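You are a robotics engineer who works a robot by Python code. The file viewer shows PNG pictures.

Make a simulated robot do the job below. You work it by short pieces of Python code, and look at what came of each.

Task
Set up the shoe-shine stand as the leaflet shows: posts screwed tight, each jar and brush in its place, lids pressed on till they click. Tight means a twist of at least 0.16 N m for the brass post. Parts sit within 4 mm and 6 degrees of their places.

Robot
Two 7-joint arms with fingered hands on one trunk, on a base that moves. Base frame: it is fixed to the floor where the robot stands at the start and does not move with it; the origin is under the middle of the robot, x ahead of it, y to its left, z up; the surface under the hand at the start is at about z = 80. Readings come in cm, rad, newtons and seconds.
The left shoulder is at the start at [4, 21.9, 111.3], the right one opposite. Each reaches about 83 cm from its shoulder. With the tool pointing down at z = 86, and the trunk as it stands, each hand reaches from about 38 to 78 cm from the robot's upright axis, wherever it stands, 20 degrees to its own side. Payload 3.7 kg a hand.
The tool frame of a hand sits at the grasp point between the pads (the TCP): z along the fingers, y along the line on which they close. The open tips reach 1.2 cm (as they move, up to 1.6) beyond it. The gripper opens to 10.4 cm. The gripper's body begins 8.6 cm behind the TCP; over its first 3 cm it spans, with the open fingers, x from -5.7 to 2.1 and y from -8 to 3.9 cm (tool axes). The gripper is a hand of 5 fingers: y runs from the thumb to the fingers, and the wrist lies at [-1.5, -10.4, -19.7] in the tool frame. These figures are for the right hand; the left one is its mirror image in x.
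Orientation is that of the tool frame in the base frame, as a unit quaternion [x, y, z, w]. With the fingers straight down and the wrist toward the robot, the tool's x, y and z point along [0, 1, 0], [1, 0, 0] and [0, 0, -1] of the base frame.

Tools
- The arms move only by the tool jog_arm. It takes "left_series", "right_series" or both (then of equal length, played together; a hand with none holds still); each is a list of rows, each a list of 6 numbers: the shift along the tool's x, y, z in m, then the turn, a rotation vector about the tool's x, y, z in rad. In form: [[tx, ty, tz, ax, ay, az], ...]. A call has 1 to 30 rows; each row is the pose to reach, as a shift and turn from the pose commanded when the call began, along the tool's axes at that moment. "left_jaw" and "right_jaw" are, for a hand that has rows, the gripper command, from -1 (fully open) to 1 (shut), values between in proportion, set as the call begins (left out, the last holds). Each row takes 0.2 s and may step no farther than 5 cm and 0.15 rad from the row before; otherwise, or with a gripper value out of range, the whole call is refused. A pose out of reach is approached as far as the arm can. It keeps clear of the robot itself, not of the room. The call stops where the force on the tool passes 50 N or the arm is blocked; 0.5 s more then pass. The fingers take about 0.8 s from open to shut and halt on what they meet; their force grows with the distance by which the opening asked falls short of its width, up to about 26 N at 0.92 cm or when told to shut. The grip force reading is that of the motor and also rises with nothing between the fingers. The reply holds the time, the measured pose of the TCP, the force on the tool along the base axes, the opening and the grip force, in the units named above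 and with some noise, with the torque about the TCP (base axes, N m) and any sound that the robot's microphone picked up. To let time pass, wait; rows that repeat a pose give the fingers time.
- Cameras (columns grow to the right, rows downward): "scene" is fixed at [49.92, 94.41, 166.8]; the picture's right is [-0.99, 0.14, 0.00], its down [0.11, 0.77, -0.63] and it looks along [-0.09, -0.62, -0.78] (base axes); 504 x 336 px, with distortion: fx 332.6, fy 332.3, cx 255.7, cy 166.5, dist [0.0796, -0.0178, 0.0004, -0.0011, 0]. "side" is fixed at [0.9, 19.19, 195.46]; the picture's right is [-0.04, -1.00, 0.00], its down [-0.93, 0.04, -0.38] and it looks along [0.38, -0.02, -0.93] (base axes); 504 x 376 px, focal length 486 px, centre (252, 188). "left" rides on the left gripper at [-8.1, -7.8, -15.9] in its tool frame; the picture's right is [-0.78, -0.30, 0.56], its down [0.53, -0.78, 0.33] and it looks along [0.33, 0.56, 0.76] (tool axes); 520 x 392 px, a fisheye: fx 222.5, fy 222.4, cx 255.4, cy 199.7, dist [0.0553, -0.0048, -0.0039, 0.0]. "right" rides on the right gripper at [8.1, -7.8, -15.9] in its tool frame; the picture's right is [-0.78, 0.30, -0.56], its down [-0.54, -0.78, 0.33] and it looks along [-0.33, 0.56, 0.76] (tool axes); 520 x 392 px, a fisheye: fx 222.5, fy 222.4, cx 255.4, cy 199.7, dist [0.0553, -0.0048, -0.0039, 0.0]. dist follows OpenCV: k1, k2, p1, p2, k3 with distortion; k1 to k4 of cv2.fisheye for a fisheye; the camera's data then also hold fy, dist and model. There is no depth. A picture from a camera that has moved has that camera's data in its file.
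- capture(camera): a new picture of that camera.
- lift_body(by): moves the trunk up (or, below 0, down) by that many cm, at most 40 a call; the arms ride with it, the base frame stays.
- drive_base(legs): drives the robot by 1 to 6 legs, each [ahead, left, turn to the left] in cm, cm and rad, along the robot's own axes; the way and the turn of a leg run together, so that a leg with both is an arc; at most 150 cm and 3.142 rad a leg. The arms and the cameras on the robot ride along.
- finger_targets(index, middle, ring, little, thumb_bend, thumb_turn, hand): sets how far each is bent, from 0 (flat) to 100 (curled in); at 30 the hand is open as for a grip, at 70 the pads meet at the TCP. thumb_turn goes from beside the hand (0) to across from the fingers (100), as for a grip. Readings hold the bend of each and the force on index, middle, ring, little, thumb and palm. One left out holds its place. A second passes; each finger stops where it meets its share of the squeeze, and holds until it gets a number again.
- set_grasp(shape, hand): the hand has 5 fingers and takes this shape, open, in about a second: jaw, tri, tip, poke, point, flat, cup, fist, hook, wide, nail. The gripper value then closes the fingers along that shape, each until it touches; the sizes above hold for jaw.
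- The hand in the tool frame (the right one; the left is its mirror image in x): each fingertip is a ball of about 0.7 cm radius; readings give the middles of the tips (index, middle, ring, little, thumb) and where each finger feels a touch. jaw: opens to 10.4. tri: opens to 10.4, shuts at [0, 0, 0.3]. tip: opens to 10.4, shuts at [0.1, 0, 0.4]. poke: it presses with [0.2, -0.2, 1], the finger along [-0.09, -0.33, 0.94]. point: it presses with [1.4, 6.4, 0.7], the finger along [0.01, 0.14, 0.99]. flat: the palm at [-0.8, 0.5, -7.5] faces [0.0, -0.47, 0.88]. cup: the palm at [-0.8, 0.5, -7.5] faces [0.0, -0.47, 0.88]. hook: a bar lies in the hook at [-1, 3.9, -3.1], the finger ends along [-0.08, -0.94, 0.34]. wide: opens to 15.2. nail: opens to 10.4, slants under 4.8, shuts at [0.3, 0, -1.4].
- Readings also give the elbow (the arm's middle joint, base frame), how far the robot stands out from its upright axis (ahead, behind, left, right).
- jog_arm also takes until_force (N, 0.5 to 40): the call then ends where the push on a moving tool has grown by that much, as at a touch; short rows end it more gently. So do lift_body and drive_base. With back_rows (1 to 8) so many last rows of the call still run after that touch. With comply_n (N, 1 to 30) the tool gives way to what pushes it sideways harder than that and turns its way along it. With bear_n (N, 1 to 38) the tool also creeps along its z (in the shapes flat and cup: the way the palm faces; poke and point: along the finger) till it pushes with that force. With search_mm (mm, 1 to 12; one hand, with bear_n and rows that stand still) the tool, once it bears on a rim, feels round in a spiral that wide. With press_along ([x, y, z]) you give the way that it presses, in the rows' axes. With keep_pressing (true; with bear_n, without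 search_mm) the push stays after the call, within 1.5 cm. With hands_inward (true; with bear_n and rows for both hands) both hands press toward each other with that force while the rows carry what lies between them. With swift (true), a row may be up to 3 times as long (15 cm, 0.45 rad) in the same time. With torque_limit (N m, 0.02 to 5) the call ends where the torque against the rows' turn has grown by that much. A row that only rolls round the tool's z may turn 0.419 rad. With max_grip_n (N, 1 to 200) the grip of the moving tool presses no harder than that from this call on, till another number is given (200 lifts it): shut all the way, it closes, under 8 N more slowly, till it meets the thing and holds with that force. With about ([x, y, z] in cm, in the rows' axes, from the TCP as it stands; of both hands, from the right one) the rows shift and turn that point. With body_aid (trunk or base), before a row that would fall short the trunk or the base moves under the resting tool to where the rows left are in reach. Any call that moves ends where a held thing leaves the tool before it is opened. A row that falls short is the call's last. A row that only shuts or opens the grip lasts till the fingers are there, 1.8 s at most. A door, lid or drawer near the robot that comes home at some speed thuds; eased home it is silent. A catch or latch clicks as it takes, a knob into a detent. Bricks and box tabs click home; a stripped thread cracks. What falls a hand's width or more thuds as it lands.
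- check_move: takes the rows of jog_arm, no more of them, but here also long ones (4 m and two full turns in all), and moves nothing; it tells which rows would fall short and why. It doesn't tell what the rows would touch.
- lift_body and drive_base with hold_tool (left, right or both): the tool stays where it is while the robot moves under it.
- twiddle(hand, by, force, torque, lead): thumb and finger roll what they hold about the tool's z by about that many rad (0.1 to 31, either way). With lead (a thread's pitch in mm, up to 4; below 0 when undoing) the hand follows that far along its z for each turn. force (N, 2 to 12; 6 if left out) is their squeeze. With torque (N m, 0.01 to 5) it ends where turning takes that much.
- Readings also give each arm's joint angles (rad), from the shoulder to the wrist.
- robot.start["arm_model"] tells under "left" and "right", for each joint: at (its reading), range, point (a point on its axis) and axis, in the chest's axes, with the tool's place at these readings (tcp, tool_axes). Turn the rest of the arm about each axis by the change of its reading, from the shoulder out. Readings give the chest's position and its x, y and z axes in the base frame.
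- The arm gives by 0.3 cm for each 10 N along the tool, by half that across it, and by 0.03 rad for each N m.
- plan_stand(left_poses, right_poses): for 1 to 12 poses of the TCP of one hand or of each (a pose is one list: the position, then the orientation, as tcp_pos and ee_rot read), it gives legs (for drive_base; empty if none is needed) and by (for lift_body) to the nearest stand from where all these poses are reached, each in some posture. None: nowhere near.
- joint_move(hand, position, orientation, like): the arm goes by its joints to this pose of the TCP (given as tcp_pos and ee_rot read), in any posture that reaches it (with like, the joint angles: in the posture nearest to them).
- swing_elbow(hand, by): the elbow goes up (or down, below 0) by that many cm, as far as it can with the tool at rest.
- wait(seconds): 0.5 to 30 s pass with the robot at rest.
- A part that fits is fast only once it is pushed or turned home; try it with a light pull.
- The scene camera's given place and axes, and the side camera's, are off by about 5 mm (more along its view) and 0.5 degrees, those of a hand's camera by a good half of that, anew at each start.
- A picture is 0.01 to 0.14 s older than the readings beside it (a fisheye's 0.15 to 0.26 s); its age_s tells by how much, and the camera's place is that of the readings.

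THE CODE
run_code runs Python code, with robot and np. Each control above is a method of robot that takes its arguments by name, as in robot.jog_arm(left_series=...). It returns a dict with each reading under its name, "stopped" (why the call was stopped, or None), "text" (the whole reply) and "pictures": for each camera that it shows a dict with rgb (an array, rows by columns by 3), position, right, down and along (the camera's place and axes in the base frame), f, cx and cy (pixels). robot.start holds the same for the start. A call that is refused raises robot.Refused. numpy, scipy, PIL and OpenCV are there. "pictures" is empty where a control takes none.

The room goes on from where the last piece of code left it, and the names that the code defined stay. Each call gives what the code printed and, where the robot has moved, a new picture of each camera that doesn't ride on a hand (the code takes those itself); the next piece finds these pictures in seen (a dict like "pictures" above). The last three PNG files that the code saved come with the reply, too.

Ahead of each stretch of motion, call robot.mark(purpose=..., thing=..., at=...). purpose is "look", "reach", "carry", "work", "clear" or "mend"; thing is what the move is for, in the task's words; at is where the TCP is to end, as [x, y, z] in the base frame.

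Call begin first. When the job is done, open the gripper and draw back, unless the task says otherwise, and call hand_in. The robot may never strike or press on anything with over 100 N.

Request:
begin()

```text
The code runs in /workdir/runs/start0.
clock: 0.0
left_tcp_pos: [33.19, 47.53, 103.15]
left_ee_rot: [0.708, 0.706, 0.0, 0.0]
left_contact_force: [0.4, 0.3, -0.3]
left_wrist_torque: [0.04, 0.0, -0.01]
left_finger_gap: 10.37
left_grip_force: 0.1
left_shape: jaw
left_bend: [30.0, 30.0, 30.0, 30.0, 30.0, 97.0]
left_finger forces: [0.0, 0.0, 0.1, 0.1, 0.0, 0.0]
left_fingertips: [[-0.64, 5.79, 0.25], [1.1, 5.88, 0.35], [2.83, 6.02, 0.05], [4.25, 5.8, -1.87], [-0.09, -5.96, 0.21]]
left_joint angles: [-0.438, 1.246, 1.148, 2.061, 1.457, -1.677, 0.192]
left_elbow: [1.57, 52.73, 103.3]
right_tcp_pos: [42.45, 2.28, 112.19]
right_ee_rot: [0.708, 0.707, 0.001, 0.0]
right_contact_force: [-0.4, 0.2, 0.2]
right_wrist_torque: [0.04, 0.01, -0.02]
right_finger_gap: 10.36
right_grip_force: 0.0
right_shape: jaw
right_bend: [30.0, 30.0, 30.0, 30.0, 30.0, 97.0]
right_finger forces: [0.0, 0.0, 0.0, 0.1, 0.0, 0.0]
right_fingertips: [[0.55, 5.78, 0.33], [-1.08, 5.92, 0.4], [-2.85, 5.9, 0.03], [-4.33, 5.72, -1.93], [0.04, -5.82, 0.19]]
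right_joint angles: [2.049, 0.26, -1.393, 1.784, -1.703, 1.735, -1.642]
right_elbow: [31.68, -28.48, 125.9]
trunk travel left (down, up): [-35.0, 12.1]
robot x, y, heading: [-0.05, -0.46, 0.007]
stands out: [50.2, 37.4, 58.8, 33.7]
chest position: [0.07, 0.31, 111.28]
chest axes: [[1.0, 0.0, -0.0008], [0.0, 1.0, -0.0021], [0.0008, 0.0021, 1.0]]
at 0 s; pictures: scene, side
```

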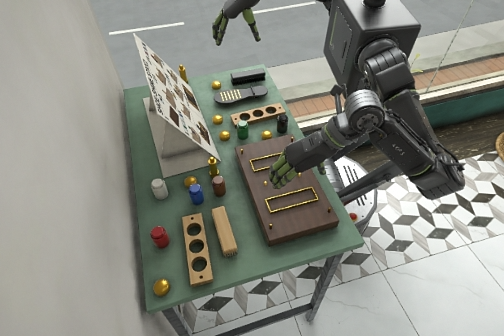

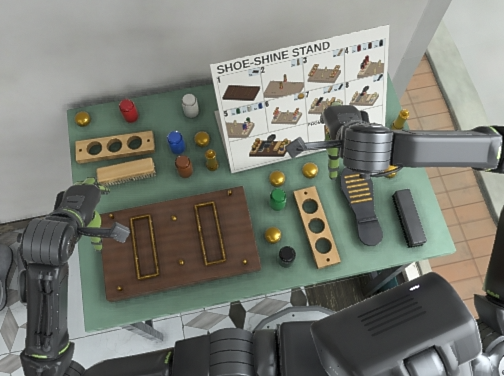

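```python
import cv2, os
from PIL import Image
print(robot.start.keys())
for k,v in robot.start['pictures'].items():
    print(k,{a:b for a,b in v.items() if a!='rgb'})
def save(name,rgb,s=1,box=None):
    im=Image.fromarray(np.asarray(rgb).astype(np.uint8))
    if box: im=im.crop(box)
    if s!=1: im=im.resize((int(im.width*s),int(im.height*s)),Image.BICUBIC)
    im.save(name)
L=robot.capture(camera='left'); R=robot.capture(camera='right')
print(L.keys())
L0=L['pictures']['left'];R0=R['pictures']['right']
print({a:b for a,b in L0.items() if a!='rgb'})
print({a:b for a,b in R0.items() if a!='rgb'})
save('l.png',L0['rgb'],2.5);save('r.png',R0['rgb'],2.5)
save('s.png',robot.start['pictures']['side']['rgb'],3)
print(robot.start['arm_model'])
```

```text
dict_keys(['stopped', 'text', 'clock', 'left_tcp_pos', 'left_ee_rot', 'left_contact_force', 'left_wrist_torque', 'left_finger_gap', 'left_grip_force', 'left_shape', 'left_bend', 'left_finger forces', 'left_fingertips', 'left_joint angles', 'left_elbow', 'right_tcp_pos', 'right_ee_rot', 'right_contact_force', 'right_wrist_torque', 'right_finger_gap', 'right_grip_force', 'right_shape', 'right_bend', 'right_finger forces', 'right_fingertips', 'right_joint angles', 'right_elbow', 'trunk travel left (down, up)', 'robot x, y, heading', 'stands out', 'chest position', 'chest axes', 'pictures', 'arm_model'])
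scene {'position': array([ 49.92,  94.41, 166.8 ]), 'right': array([-0.9905,  0.1375,  0.    ]), 'down': array([ 0.1069,  0.7699, -0.6291]), 'along': array([-0.0865, -0.6232, -0.7773]), 'f': 332.6, 'cx': 255.7, 'cy': 166.5, 'fy': 332.3, 'dist': array([ 0.0796, -0.0178,  0.0004, -0.0011,  0.    ]), 'model': 'radial', 'age_s': 0.121}
right {'position': array([ 34.83,  10.54, 128.11]), 'right': array([ 0.2962, -0.7756,  0.5575]), 'down': array([-0.7771, -0.535 , -0.3314]), 'along': array([ 0.5553, -0.3352, -0.7612]), 'f': 222.5, 'cx': 255.4, 'cy': 199.7, 'fy': 222.4, 'dist': array([ 0.0553, -0.0048, -0.0039,  0.    ]), 'model': 'fisheye', 'age_s': 0.199}
left {'position': array([ 25.13,  39.54, 119.08]), 'right': array([-0.297 , -0.7757, -0.5569]), 'down': array([-0.7765,  0.5356, -0.3319]), 'along': array([ 0.5557,  0.3339, -0.7614]), 'f': 222.5, 'cx': 255.4, 'cy': 199.7, 'fy': 222.4, 'dist': array([ 0.0553, -0.0048, -0.0039,  0.    ]), 'model': 'fisheye', 'age_s': 0.216}
side {'position': array([  0.9 ,  19.19, 195.46]), 'right': array([-0.0428, -0.9991,  0.    ]), 'down': array([-0.9254,  0.0397, -0.377 ]), 'along': array([ 0.3766, -0.0161, -0.9262]), 'f': 486.0, 'cx': 252.0, 'cy': 188.0, 'age_s': 0.117}
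dict_keys(['stopped', 'text', 'taken', 'pictures'])
{'position': array([ 25.13,  39.54, 119.08]), 'right': array([-0.297 , -0.7757, -0.5569]), 'down': array([-0.7765,  0.5356, -0.3319]), 'along': array([ 0.5557,  0.3339, -0.7614]), 'f': 222.5, 'cx': 255.4, 'cy': 199.7, 'fy': 222.4, 'dist': array([ 0.0553, -0.0048, -0.0039,  0.    ]), 'model': 'fisheye', 'age_s': 0.216}
{'position': array([ 34.83,  10.54, 128.11]), 'right': array([ 0.2962, -0.7756,  0.5575]), 'down': array([-0.7771, -0.535 , -0.3314]), 'along': array([ 0.5553, -0.3352, -0.7612]), 'f': 222.5, 'cx': 255.4, 'cy': 199.7, 'fy': 222.4, 'dist': array([ 0.0553, -0.0048, -0.0039,  0.    ]), 'model': 'fisheye', 'age_s': 0.199}
{'left': {'at': [-0.43825, 1.24686, 1.1479, 2.06193, 1.45805, -1.67779, 0.19199], 'range': [[-1.15192, 2.96706], [-0.40143, 2.56563], [-2.56563, 2.56563], [0.03491, 2.51327], [-2.86234, 2.86234], [-2.00713, 2.00713], [-3.00197, 3.00197]], 'point': [[3.92, 14.83, 0.09], [3.92, 21.68, 0.11], [2.63, 30.71, -2.62], [1.11, 52.35, -7.76], [8.27, 52.49, -1.38], [22.49, 48.66, 12.01], [25.8, 48.67, 7.62]], 'axis': [[0.0, -1.0, -0.0021], [0.9058, 0.0009, -0.4237], [0.1349, -0.9486, 0.2863], [0.6611, -0.1291, -0.7391], [-0.7144, 0.1925, -0.6727], [-0.1532, -0.9811, -0.118], [-0.6025, -0.0019, 0.7981]], 'slides': [False, False, False, False, False, False, False], 'tcp': [32.95, 47.21, -7.71], 'tool_axes': [[0.001, 1.0, 0.0031], [1.0, -0.001, 0.0008], [0.0008, 0.0031, -1.0]]}, 'right': {'at': [2.04849, 0.26023, -1.3919, 1.78355, -1.70292, 1.73468, -1.64288], 'range': [[-1.15192, 2.96706], [-0.40143, 2.56563], [-2.56563, 2.56563], [0.03491, 2.51327], [-2.86234, 2.86234], [-2.00713, 2.00713], [-3.00197, 3.00197]], 'point': [[3.92, -15.3, 0.03], [3.92, -22.15, 0.02], [12.08, -24.61, 4.24], [31.41, -28.44, 14.66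], [32.76, -19.33, 17.3], [31.93, 0.25, 20.82], [35.25, 0.27, 16.43]], 'axis': [[0.0, -1.0, -0.0021], [0.4604, 0.0019, -0.8877], [0.8578, -0.2582, 0.4444], [-0.4937, -0.1737, 0.8521], [-0.0415, 0.9834, 0.1764], [-0.7961, 0.0741, -0.6007], [0.6025, 0.0028, -0.7981]], 'slides': [False, False, False, False, False, False, False], 'tcp': [42.39, 1.82, 1.1], 'tool_axes': [[0.0, 1.0, 0.0035], [1.0, 0.0, 0.0008], [0.0008, 0.0035, -1.0]]}}
at 0 s; pictures: l.png, r.png, s.png
```

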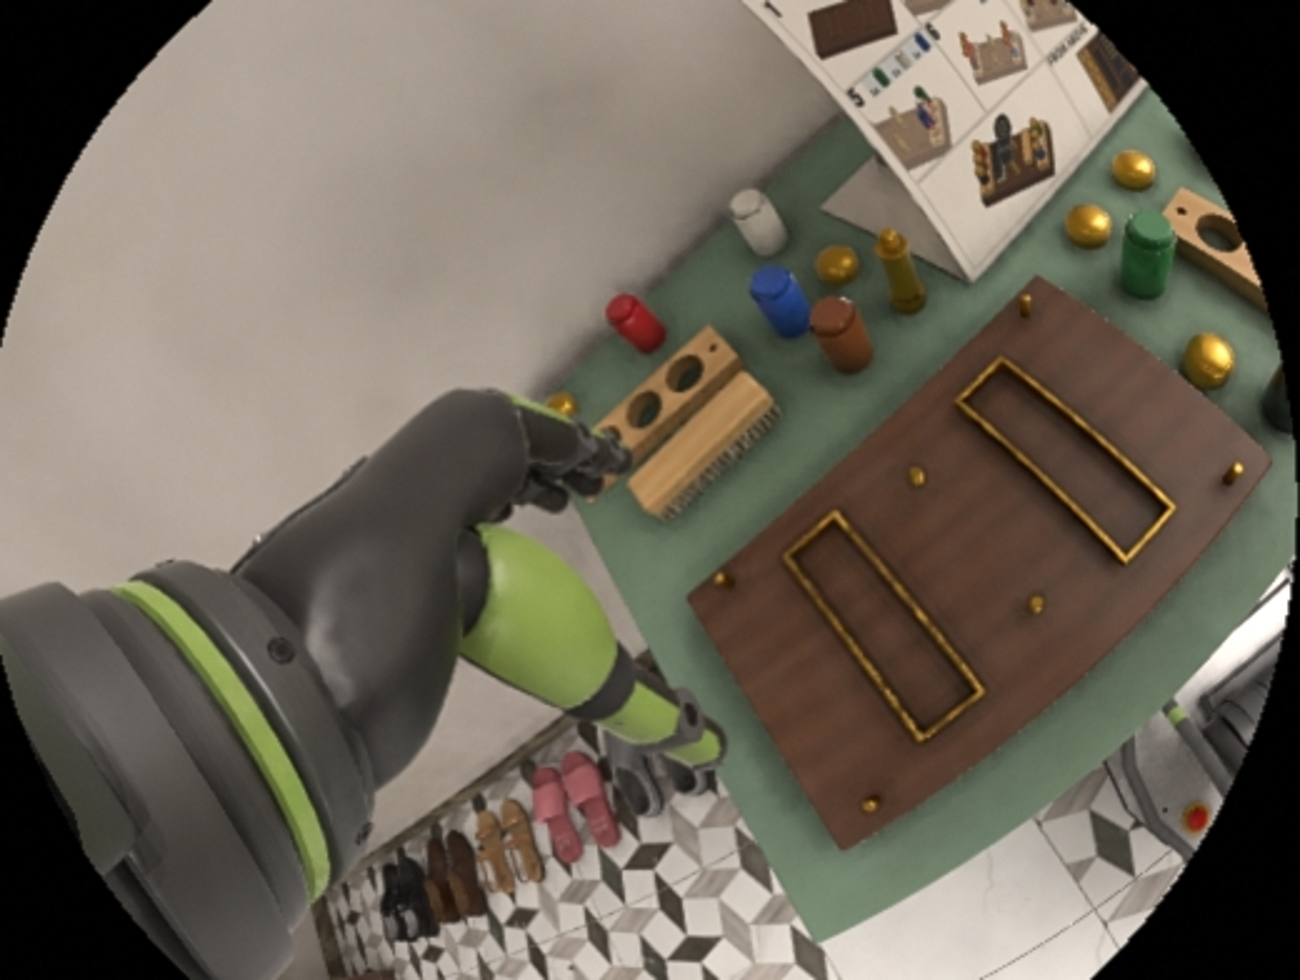

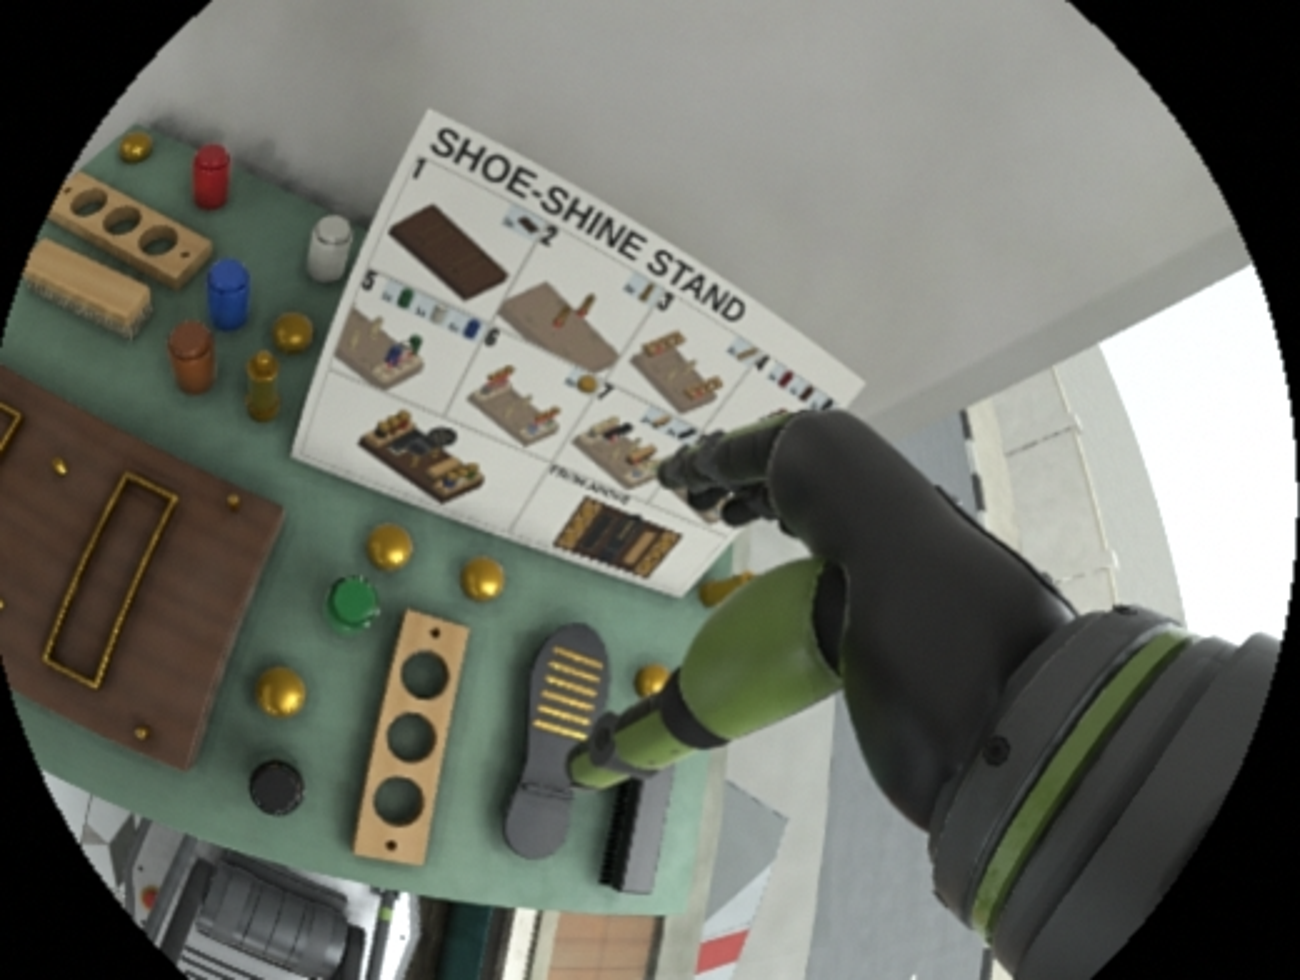

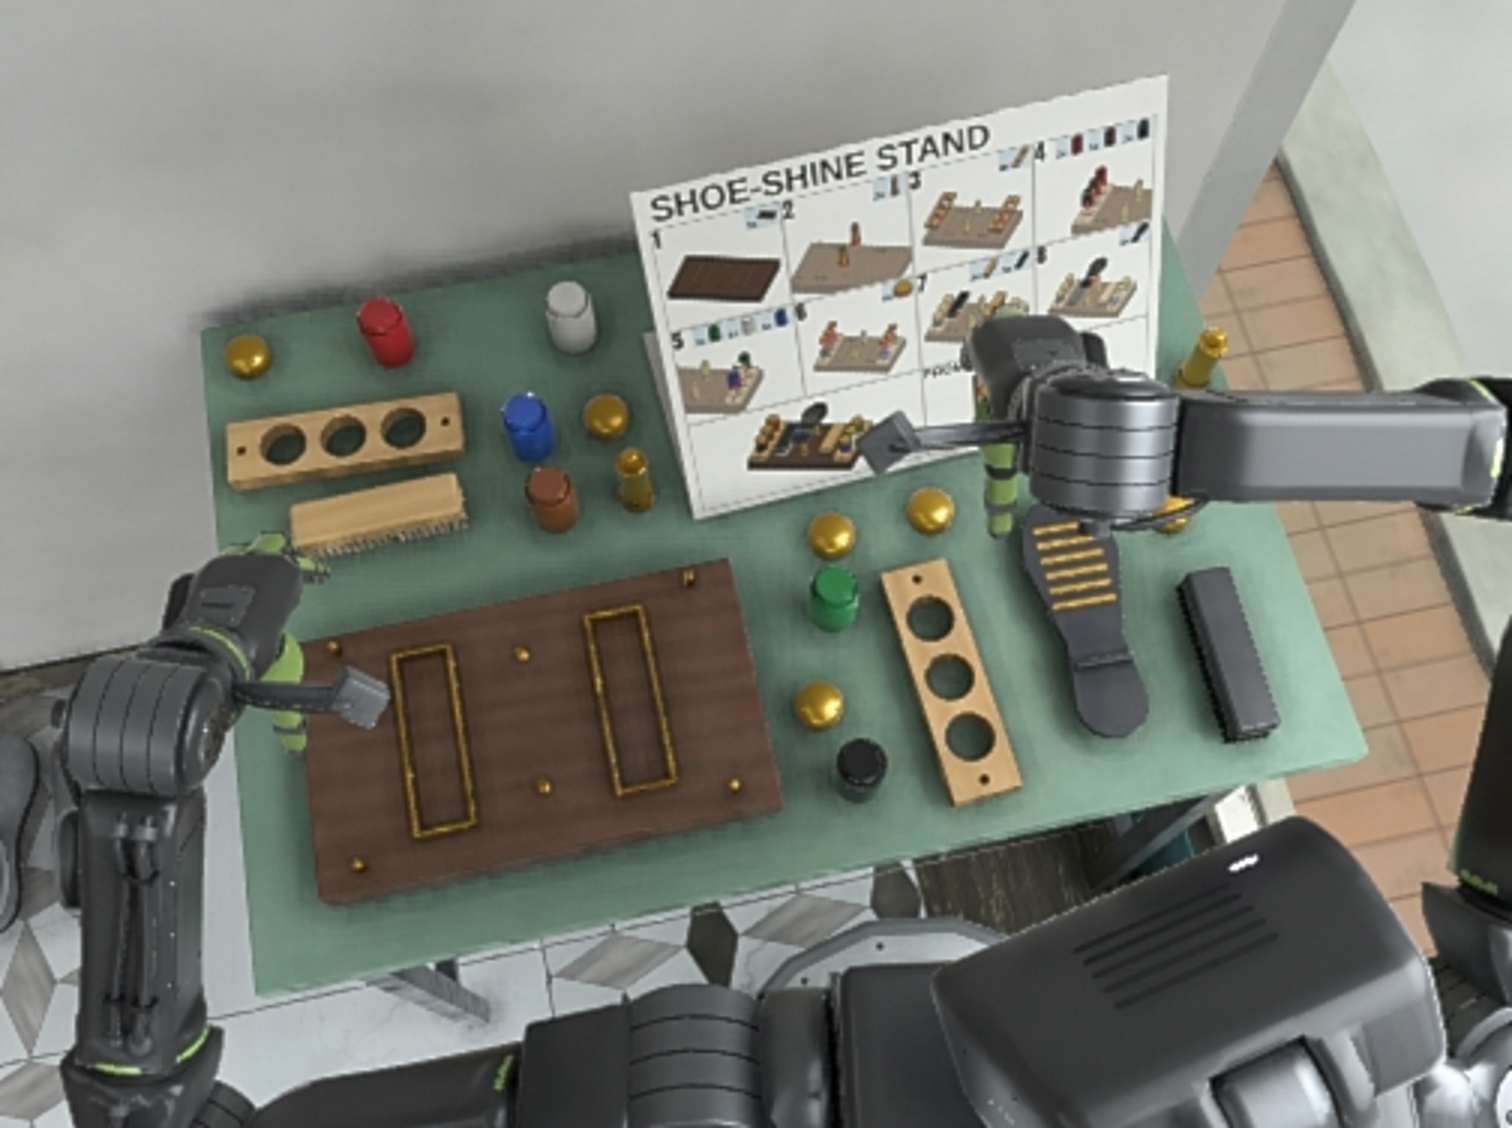

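```python
from scipy.spatial.transform import Rotation as Rot
from scipy.optimize import least_squares
def cap(cam,n=1):
    acc=None
    for i in range(n):
        p=robot.capture(camera=cam)['pictures'][cam]
        a=np.asarray(p['rgb']).astype(np.float32)
        acc=a if acc is None else acc+a
    p=dict(p); p['rgb']=acc/n
    return p
def proj(c,P):
    P=np.atleast_2d(np.asarray(P,float))-np.asarray(c['position'])
    x=P@np.asarray(c['right']);y=P@np.asarray(c['down']);z=P@np.asarray(c['along'])
    fx=c['f'];fy=c.get('fy',fx);m=c.get('model')
    if m=='fisheye':
        r=np.hypot(x,y)+1e-12;th=np.arctan2(r,z);k=c['dist']
        td=th*(1+k[0]*th**2+k[1]*th**4+k[2]*th**6+k[3]*th**8)
        u=x/r*td;v=y/r*td
    else:
        u=x/z;v=y/z
        if m=='radial':
            k1,k2,p1,p2,k3=c['dist'];r2=u*u+v*v;s=1+k1*r2+k2*r2**2+k3*r2**3
            u,v=u*s+2*p1*u*v+p2*(r2+2*u*u),v*s+p1*(r2+2*v*v)+2*p2*u*v
    return np.stack([fx*u+c['cx'],fy*v+c['cy']],1)
def ray(c,uv):
    fx=c['f'];fy=c.get('fy',fx);m=c.get('model')
    u=(uv[0]-c['cx'])/fx;v=(uv[1]-c['cy'])/fy
    if m=='fisheye':
        td=np.hypot(u,v)+1e-12;k=c['dist'];th=td
        for i in range(20): th=td/(1+k[0]*th**2+k[1]*th**4+k[2]*th**6+k[3]*th**8)
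        d=np.array([u/td*np.sin(th),v/td*np.sin(th),np.cos(th)])
    else:
        if m=='radial':
            k1,k2,p1,p2,k3=c['dist'];a,b=u,v
            for i in range(20):
                r2=a*a+b*b;s=1+k1*r2+k2*r2**2+k3*r2**3
                a,b=(u-2*p1*a*b-p2*(r2+2*a*a))/s,(v-p1*(r2+2*b*b)-2*p2*a*b)/s
            u,v=a,b
        d=np.array([u,v,1.])
    w=d[0]*np.asarray(c['right'])+d[1]*np.asarray(c['down'])+d[2]*np.asarray(c['along'])
    return w/np.linalg.norm(w)
def onz(c,uv,z):
    d=ray(c,uv);p=np.asarray(c['position']);return p+d*(z-p[2])/d[2]
def tri(obs):
    A=np.zeros((3,3));b=np.zeros(3)
    for c,uv in obs:
        d=ray(c,uv);M=np.eye(3)-np.outer(d,d);A+=M;b+=M@np.asarray(c['position'])
    P=np.linalg.solve(A,b)
    return P,[np.round(proj(c,P)[0]-np.asarray(uv),1) for c,uv in obs]
def warp(c,O,U,V,w,h,ppc):
    # plane origin O, unit U (right), V(down), size cm
    a=np.arange(int(w*ppc))/ppc;b=np.arange(int(h*ppc))/ppc
    A,B=np.meshgrid(a,b)
    P=np.asarray(O)+A.reshape(-1,1)*np.asarray(U)+B.reshape(-1,1)*np.asarray(V)
    uv=proj(c,P).astype(np.float32).reshape(len(b),len(a),2)
    return np.clip(cv2.remap(np.asarray(c['rgb'],np.float32),uv[...,0],uv[...,1],cv2.INTER_CUBIC),0,255)
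def save(name,rgb,s=1,box=None):
    im=Image.fromarray(np.clip(np.asarray(rgb),0,255).astype(np.uint8))
    if box: im=im.crop(box)
    if s!=1: im=im.resize((int(im.width*s),int(im.height*s)),Image.BICUBIC)
    im.save(name)
S0=cap('side',12);C0=cap('scene',12);L0=cap('left',12);R0=cap('right',12)
def px(u,v,s): return ((u+.5)/s-.5,(v+.5)/s-.5)
TL,e=tri([(S0,px(632,192,3)),(R0,px(429,109,2.5)),(C0,(150,97))]);print(TL,e)
TL,e=tri([(S0,px(632,192,3)),(R0,px(429,109,2.5))]);print(TL,e)
TR,e=tri([(S0,px(1167,75,3)),(R0,px(866,382,2.5))]);print(TR,e)
BL,e=tri([(S0,px(695,518,3)),(R0,px(291,456,2.5)),(L0,px(972,280,2.5))]);print(BL,e)
U=(TR-TL);w=np.linalg.norm(U);U/=w;V=BL-TL;h=np.linalg.norm(V);V/=h;print(w,h,U@V)
save('a.png',warp(R0,TL,U,V,w,h,40));save('b.png',warp(S0,TL,U,V,w,h,40))
save('c.png',C0['rgb'],4.5,(110,20,380,330))
```

```text
[ 65.9185532   24.18754346 109.16693732] [array([ 5.4, -3.5]), array([ 5.5, -9.4]), array([7.4, 7.6])]
[ 67.83459272  25.47078957 105.68886882] [array([ 0.6, -0.7]), array([-1.2,  0.2])]
[ 75.28784873 -15.18064002 107.25643171] [array([0.7, 0.5]), array([-0.2, -0.8])]
[52.41680369 21.91166354 80.40860579] [array([ 1.7, -0.5]), array([-1.3, -0.7]), array([-0.2,  0.8])]
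41.35875972550201 29.823938293727036 -0.007991666744576392
at 0 s; pictures: a.png, b.png, c.png
```

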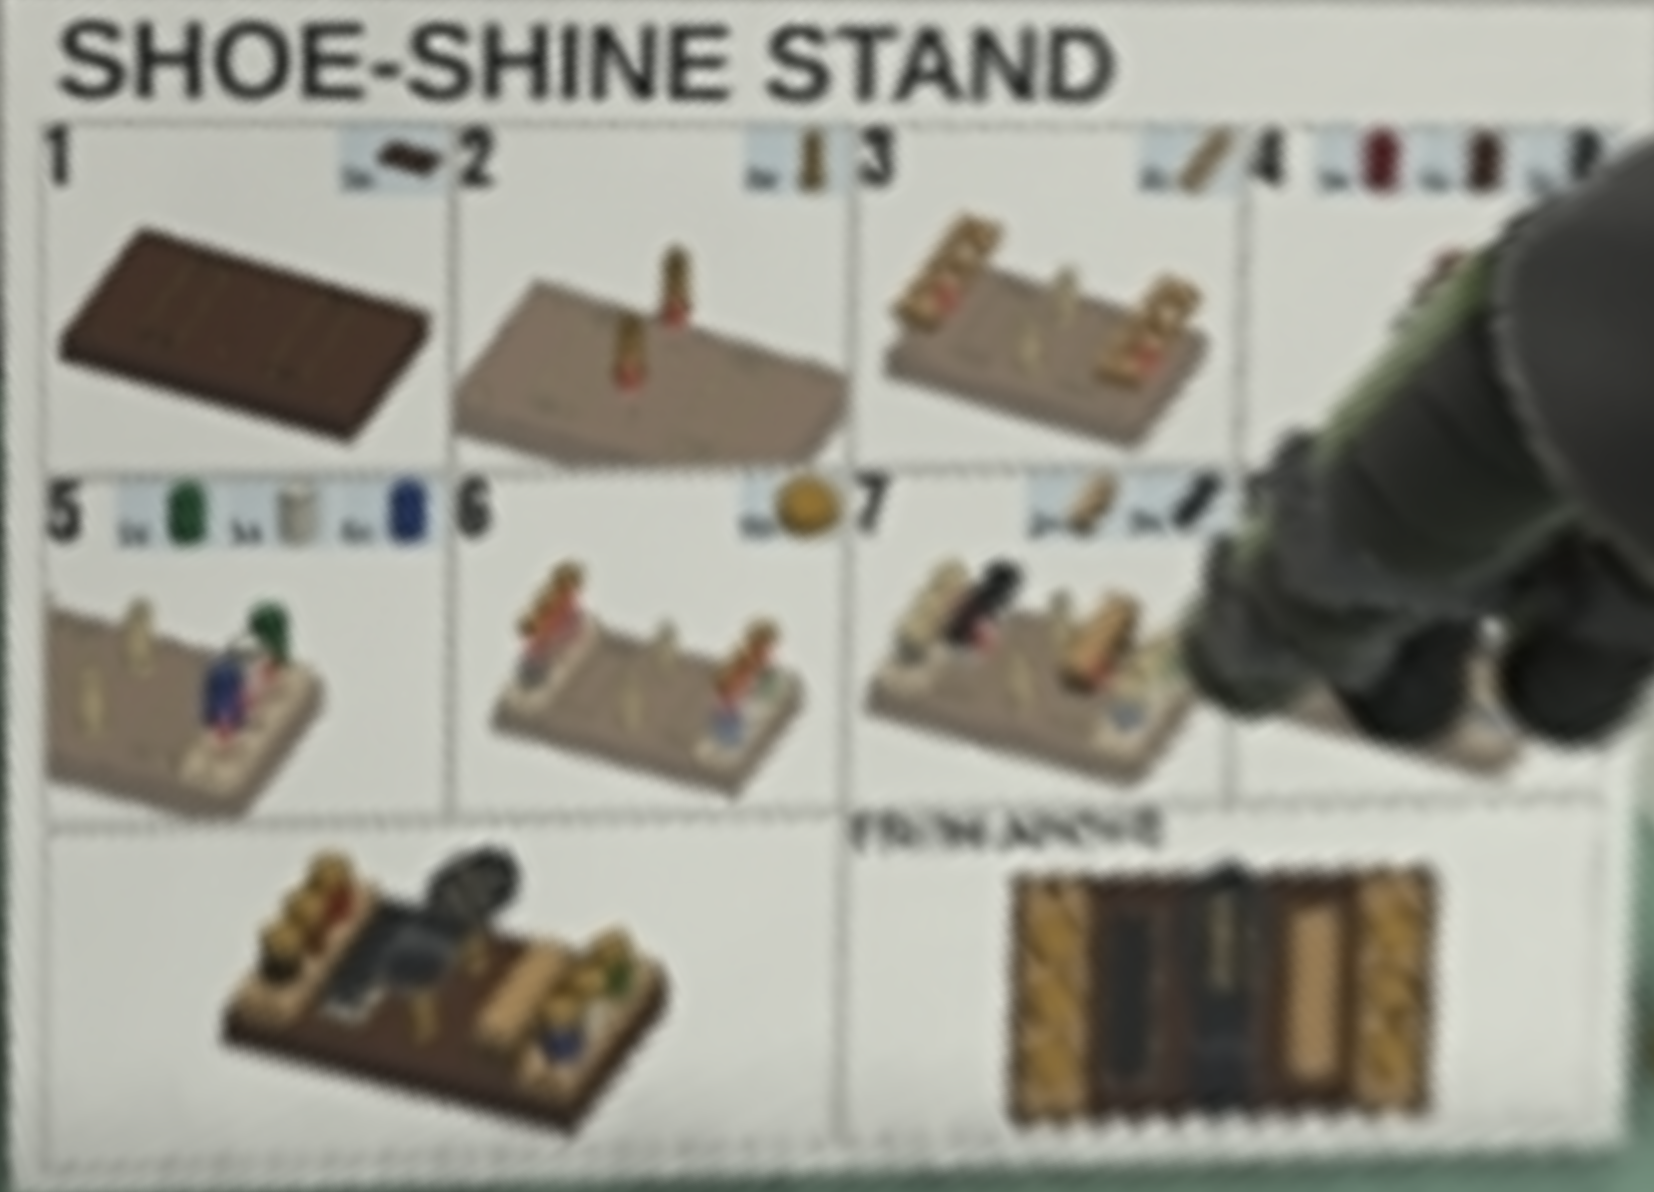

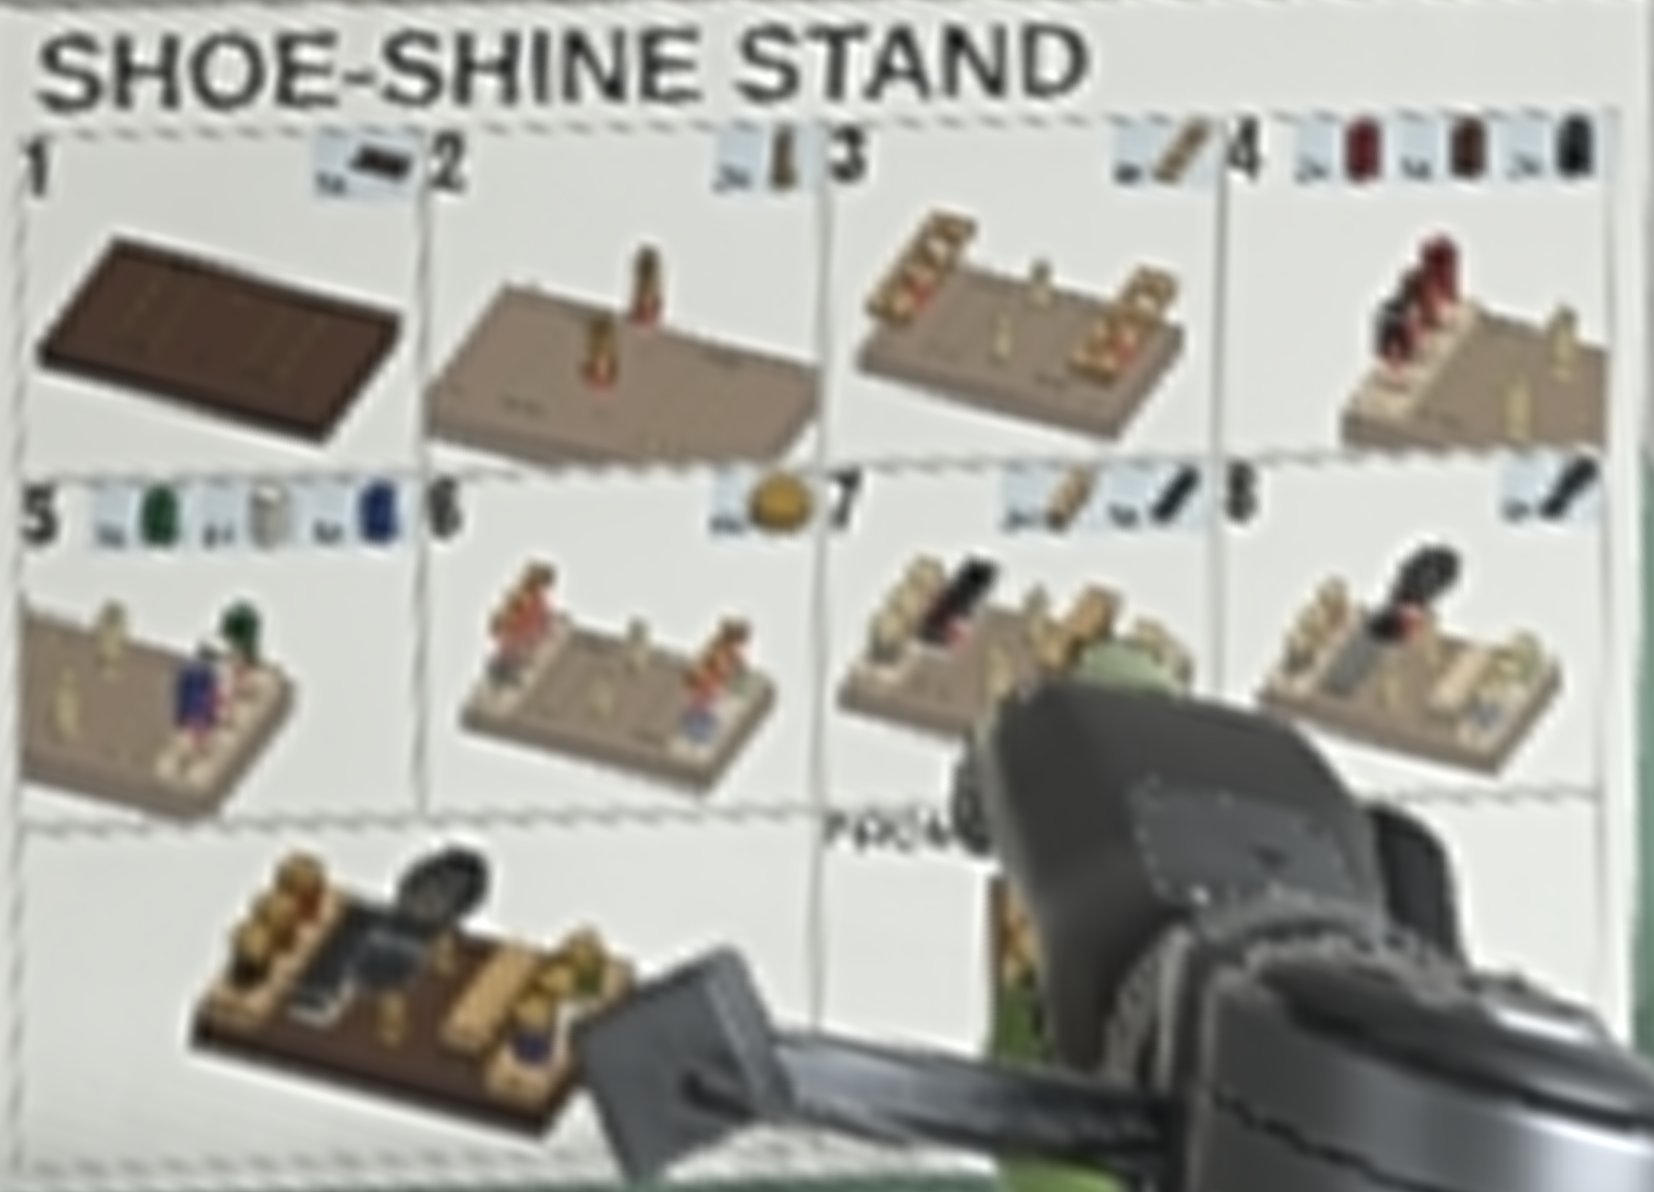

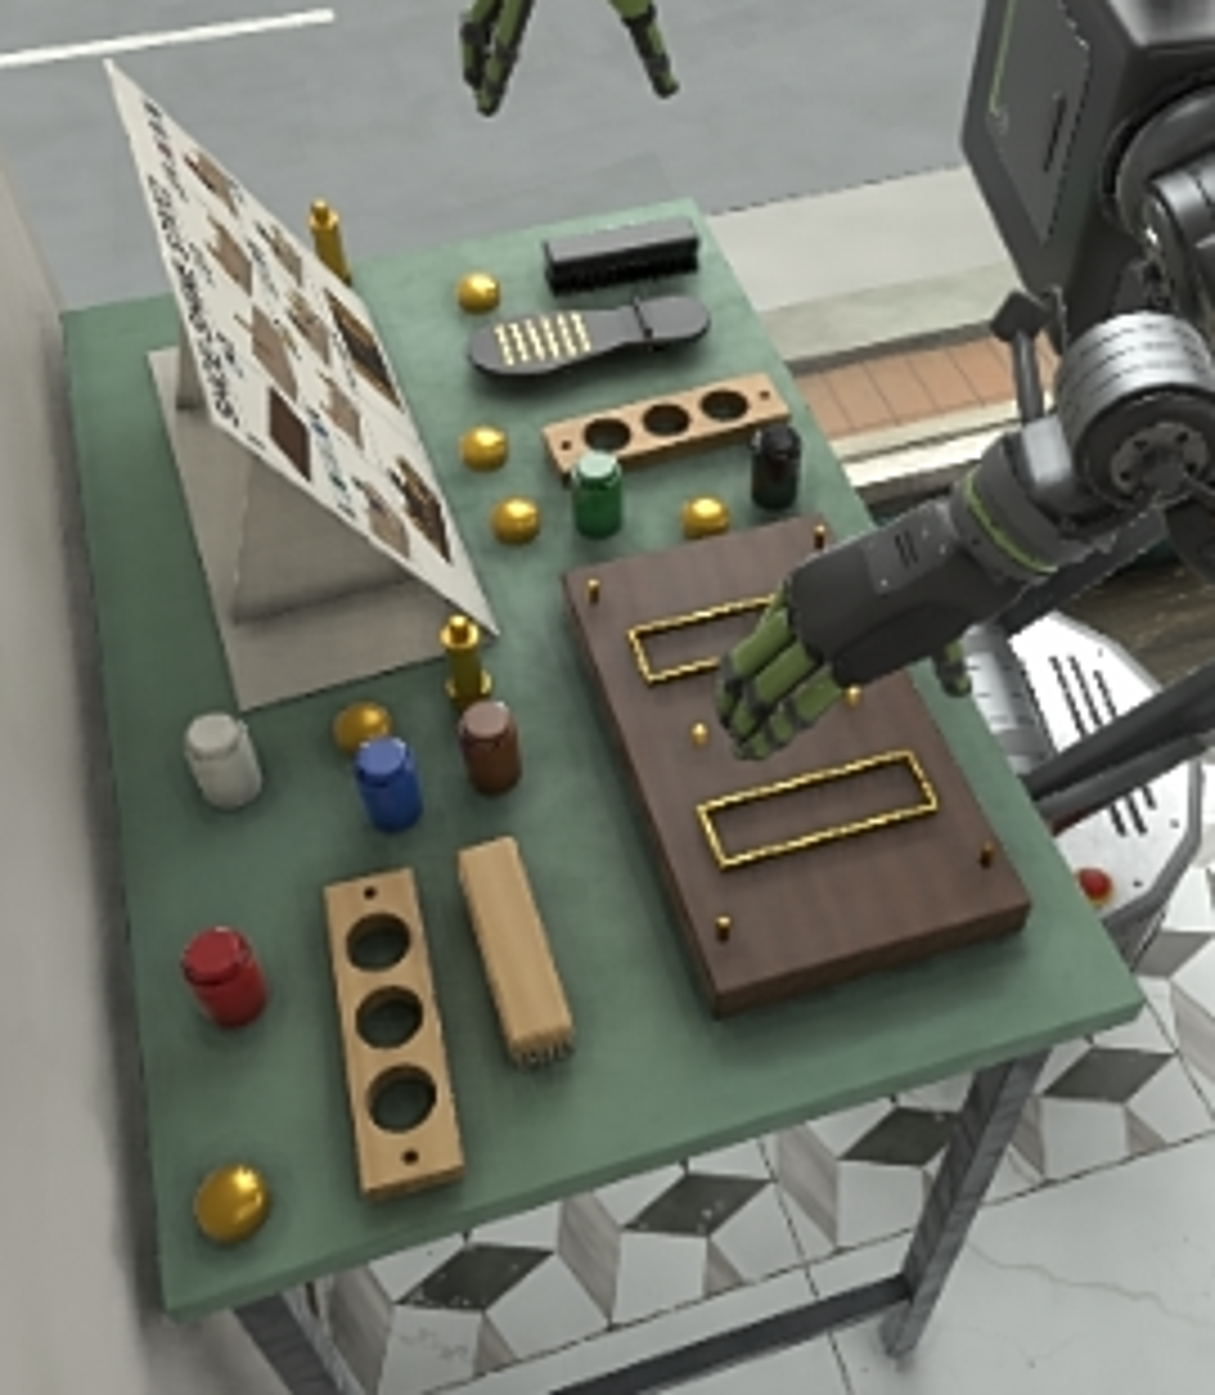

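```python
def pS(u,v): return (S0,px(u,v,3))
def pL(u,v): return (L0,px(u,v,2.5))
def pR(u,v): return (R0,px(u,v,2.5))
def pC(u,v):
    a=px(u,v,4.5);return (C0,(a[0]+110,a[1]+20))
obs={
'bFL':[pS(299,642),pL(687,597),pC(715,996)],
'bFR':[pS(730,559),pL(1038,276),pR(283,511),pC(563,575)],
'bNR':[pS(781,808),pL(1271,460),pR(190,768)],
'bNL':[pS(322,902),pL(841,850),pC(1029,905)],
'pinFL':[pS(334,647),pL(719,578),pC(723,921)],
'pinFR':[pS(689,574),pL(1026,297),pR(232,499),pC(593,585)],
'pinNR':[pS(735,785),pL(1238,468),pR(141,733),pC(820,531)],
'pinNL':[pS(358,864),pL(870,804),pC(988,849)],
'studF':[pS(521,653),pL(916,474),pR(59,464),pC(699,731)],
'studN':[pS(544,787),pL(1037,603),pC(853,694)],
'trR_FL':[pS(587,616),pL(958,402),pR(128,476),pC(651,682)],
'trR_FR':[pS(641,607),pL(1002,358),pR(176,497),pC(631,631)],
'trR_NL':[pS(619,792),pL(1127,559),pR(47,659)],
'trR_NR':[pS(676,781),pL(1173,508),pR(98,685)],
'trL_FL':[pS(393,657),pL(786,556),pC(724,864)],
'trL_FR':[pS(451,648),pL(836,513),pC(701,808)],
'trL_NL':[pS(417,835),pL(922,738),pC(935,803)],
'trL_NR':[pS(475,824),pL(982,691),pC(909,755)],
'rk1_hR':[pS(445,422),pL(713,348),pR(185,254),pC(370,891)],
'rk1_hL':[pS(241,451),pR(68,190),pC(410,1156)],
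'rk2_hF':[pS(917,579),pL(1182,211),pR(435,632),pC(566,444)],
'rk2_hN':[pS(984,779),pR(391,845),pC(766,395)],
'red':[pS(381,316),pL(624,308),pR(212,157),pC(216,957)],
'white':[pS(569,300),pL(747,203),pR(332,229),pC(215,733)],
'blue':[pS(525,411),pL(771,281),pR(228,274),pC(385,757)],
'brown':[pS(549,484),pL(834,315),pR(190,340),pC(488,721)],
'green':[pS(834,584),pL(1151,228),pR(351,601),pC(597,467)],
'black':[pS(862,762),pR(275,788),pC(778,437)],
'post1':[pS(632,456),pL(890,237),pR(263,359),pC(459,622)],
'post2':[pS(1215,333),pC(320,207)],
'lid1':[pS(247,356),pR(135,147),pC(232,1203)],
'lid2':[pS(606,416),pL(837,265),pR(292,332),pC(362,730)],
'lid3':[pS(831,535),pL(1088,226),pR(390,547),pC(516,521)],
'lid4':[pS(931,511),pL(1133,169),pR(482,579),pC(484,448)],
'lid5':[pS(819,705),pL(1208,361),pR(280,691),pC(705,520)],
'lid6':[pR(657,684),pC(478,292)],
'tNL':[pS(258,997),pL(822,942),pC(1143,1001)],
'tFL':[pS(202,329),pC(166,1307),pR(135,123)],
'tNR':[pS(1367,755),pC(694,199),pR(686,914)],
}
np.set_printoptions(precision=2,suppress=True,linewidth=170)
def adj(c,p):
    c=dict(c);Rm=Rot.from_rotvec(p[3:6]).as_matrix()
    c['position']=np.asarray(c['position'])+p[:3]
    for k in('right','down','along'): c[k]=Rm@np.asarray(c[k])
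    return c
cams=[S0,C0,L0,R0];names=list(obs)
def ci(c): return [i for i,x in enumerate(cams) if x is c][0]
P0=np.array([tri(obs[n])[0] for n in names])
def res(x):
    cs=[adj(c,x[6*i:6*i+6]) for i,c in enumerate(cams)];P=x[24:].reshape(-1,3);r=[]
    for j,n in enumerate(names):
        for c,uv in obs[n]: r+=list((proj(cs[ci(c)],P[j])[0]-uv)/0.4)
    for i,s in enumerate([1,1,.55,.55]):
        r+=list(x[6*i:6*i+3]/(.5*s))+list(x[6*i+3:6*i+6]/(.0087*s))
    return np.array(r)
o=least_squares(res,np.r_[np.zeros(24),P0.ravel()],loss='soft_l1')
print(o.x[:24].reshape(4,6)*[1,1,1,57.3,57.3,57.3])
cs=[adj(c,o.x[6*i:6*i+6]) for i,c in enumerate(cams)]
W=dict(zip(names,o.x[24:].reshape(-1,3)))
for n in names: print(n,W[n],[np.round(proj(cs[ci(c)],W[n])[0]-uv,1).tolist() for c,uv in obs[n]])
```

```text
[[ 0.14 -0.42 -0.18 -0.09 -0.04 -0.01]
 [ 0.14  0.51 -0.2   0.01 -0.29  0.06]
 [-0.33 -0.16  0.02  0.1  -0.33 -0.02]
 [ 0.15  0.14  0.09 -0.01  0.32 -0.18]]
bFL [41.4  54.37 83.17] [[-1.1, 0.6], [0.2, -0.5], [-0.1, -0.0]]
bFR [47.22 18.9  83.39] [[-0.2, 0.2], [0.3, 0.3], [0.2, -0.7], [-0.2, -0.3]]
bNR [26.86 15.37 83.09] [[1.1, -2.5], [-0.2, 0.2], [-0.3, 0.2]]
bNL [20.72 50.93 83.08] [[-0.4, -0.7], [0.5, -0.0], [0.3, 0.1]]
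pinFL [40.27 50.68 85.42] [[-0.4, -0.3], [0.3, -0.1], [0.2, 0.1]]
pinFR [45.1  22.17 85.61] [[0.2, 0.3], [-0.3, 0.1], [0.1, -0.1], [0.2, -0.4]]
pinNR [27.67 19.14 85.43] [[0.0, 0.0], [0.1, 0.1], [0.1, -0.3], [0.2, -0.1]]
pinNL [22.89 47.7  85.13] [[0.1, 0.2], [-0.1, -0.0], [-0.1, -0.1]]
studF [39.46 35.83 84.57] [[0.1, -0.4], [0.1, -0.1], [-0.2, 0.0], [0.1, 0.5]]
studN [28.49 33.95 84.43] [[-0.2, -0.4], [0.3, 0.2], [-0.2, 0.1]]
trR_FL [42.22 30.6  84.2 ] [[0.1, 0.8], [0.1, 0.2], [0.0, -0.5], [-0.5, -0.3]]
trR_FR [42.95 26.2  84.49] [[0.1, -0.1], [0.0, -0.1], [-0.2, 0.1], [-0.1, 0.2]]
trR_NL [27.74 28.03 84.31] [[0.4, 0.2], [-0.3, -0.2], [-0.2, 0.1]]
trR_NR [28.48 23.71 84.2 ] [[-0.0, 0.0], [-0.2, -0.1], [-0.1, 0.2]]
trL_FL [39.52 46.07 84.43] [[0.1, -0.1], [-0.1, 0.2], [-0.2, -0.1]]
trL_FR [40.28 41.63 84.29] [[-0.4, -0.6], [0.5, 0.2], [-0.1, -0.0]]
trL_NL [25.08 43.49 84.48] [[0.2, -0.0], [-0.1, 0.0], [0.1, -0.0]]
trL_NR [25.82 39.21 84.08] [[-0.0, -0.0], [0.0, 0.2], [-0.4, -0.1]]
rk1_hR [62.07 43.33 81.74] [[-0.0, -0.3], [0.1, -0.1], [-0.1, 0.0], [0.2, 0.2]]
rk1_hL [60.06 60.93 81.63] [[0.1, -0.4], [-0.3, 0.2], [0.0, 0.1]]
rk2_hF [45.4   3.28 81.87] [[0.0, 0.1], [-0.2, -0.1], [0.0, 0.1], [0.1, 0.1]]
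rk2_hN [28.17 -0.6  81.78] [[0.0, 0.2], [-0.1, -0.0], [-0.4, -0.2]]
red [70.73 48.54 85.38] [[-0.1, -0.0], [-0.7, 0.3], [0.2, 0.7], [-0.1, -0.4]]
white [71.41 32.22 85.83] [[-0.6, -0.1], [0.2, -0.1], [0.3, 0.0], [0.2, 0.1]]
blue [60.49 35.7  85.82] [[0.0, 0.2], [-0.4, -0.2], [-0.1, 0.4], [-0.3, -0.1]]
brown [53.55 33.62 85.63] [[0.1, 0.6], [-0.3, -0.3], [0.0, 0.1], [-0.1, 0.1]]
green [43.49 10.59 85.97] [[-0.1, 0.7], [0.1, -0.0], [0.3, -0.7], [0.2, 0.1]]
black [29.03  9.33 85.93] [[0.0, -0.4], [0.0, 0.2], [0.2, 0.3]]
post1 [54.83 26.61 87.87] [[-0.2, 0.3], [-0.2, -0.7], [0.1, 0.3], [0.1, 0.3]]
post2 [ 64.2  -22.98  88.29] [[-0.0, 0.0], [-0.1, -0.0]]
lid1 [70.15 61.66 80.48] [[0.1, -0.1], [-0.0, -0.1], [0.1, 0.1]]
lid2 [62.59 29.32 80.56] [[0.1, 0.1], [-0.1, 0.0], [0.1, -0.1], [0.2, 0.1]]
lid3 [50.26 10.04 80.51] [[0.3, 0.2], [-0.0, 0.0], [-0.2, -0.2], [-0.1, -0.1]]
lid4 [52.12  1.43 80.72] [[-0.2, -0.0], [0.2, 0.3], [0.3, -0.3], [0.1, -0.1]]
lid5 [35.21 12.08 80.44] [[-0.1, 0.2], [-0.1, -0.2], [0.1, 0.1], [0.1, 0.1]]
lid6 [ 51.33 -19.67  80.4 ] [[0.0, -0.0], [0.0, 0.0]]
tNL [14.27 56.21 78.8 ] [[1.0, -0.0], [-0.3, 0.1], [0.0, 0.1]]
tFL [73.63 66.4  79.64] [[-0.1, 0.1], [-0.1, -0.0], [0.1, 0.0]]
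tNR [ 29.4  -32.33  79.69] [[0.1, -0.2], [-0.2, -0.1], [-0.4, 0.2]]
at 0 s; pictures: none, as the robot has not moved
```

```python
S1,C1,L1,R1=cs
def crop(c,P,r,s):
    u,v=proj(c,P)[0];u=int(round(u));v=int(round(v))
    im=Image.fromarray(np.clip(c['rgb'],0,255).astype(np.uint8)).crop((u-r,v-r,u+r,v+r))
    return np.asarray(im.resize((2*r*s,2*r*s),Image.BICUBIC))
def look_at(c,P,half,size=400,up=(0,0,1)):
    # virtual pinhole view centred on P, half-width 'half' cm at P
    P=np.asarray(P,float);a=P-np.asarray(c['position']);a/=np.linalg.norm(a)
    r=np.cross(a,up);r/=np.linalg.norm(r);d=np.cross(a,r)
    return warp(c,P-half*r-half*d,r,d,2*half+1e-6,2*half+1e-6,size/(2*half))[:size,:size]
rows=[]
for P,h in [(W['post1']-[0,0,4],6),(W['lid3'],4),(W['studF'],3)]:
    rows.append(np.hstack([look_at(c,P,h) for c in cs]))
save('a.png',np.vstack(rows))
rows=[]
for P,h in [([54,49,82],10),([41,-11,81],12),([36,-22,82],10)]:
    rows.append(np.hstack([look_at(c,P,h) for c in cs]))
save('b.png',np.vstack(rows))
def ortho(c,z,x0,x1,y0,y1,ppc,grid=5):
    im=warp(c,[x1,y1,z],[0,-1,0],[-1,0,0],y1-y0,x1-x0,ppc).astype(np.uint8).copy()
    if grid:
        for x in np.arange(np.ceil(x0/grid)*grid,x1,grid):
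            v=int(round((x1-x)*ppc));cv2.line(im,(0,v),(12,v),(255,255,0),1);cv2.putText(im,'%g'%x,(14,v+4),0,.4,(255,255,0),1)
            for y in np.arange(np.ceil(y0/grid)*grid,y1,grid):
                cv2.drawMarker(im,(int(round((y1-y)*ppc)),v),(255,255,0),cv2.MARKER_CROSS,5,1)
        for y in np.arange(np.ceil(y0/grid)*grid,y1,grid):
            u=int(round((y1-y)*ppc));cv2.line(im,(u,0),(u,12),(255,255,0),1);cv2.putText(im,'%g'%y,(u-8,24),0,.4,(255,255,0),1)
    return im
save('c.png',ortho(S1,81.8,10,85,-35,70,15))
```

```text
at 0 s; pictures: a.png, b.png, c.png
```

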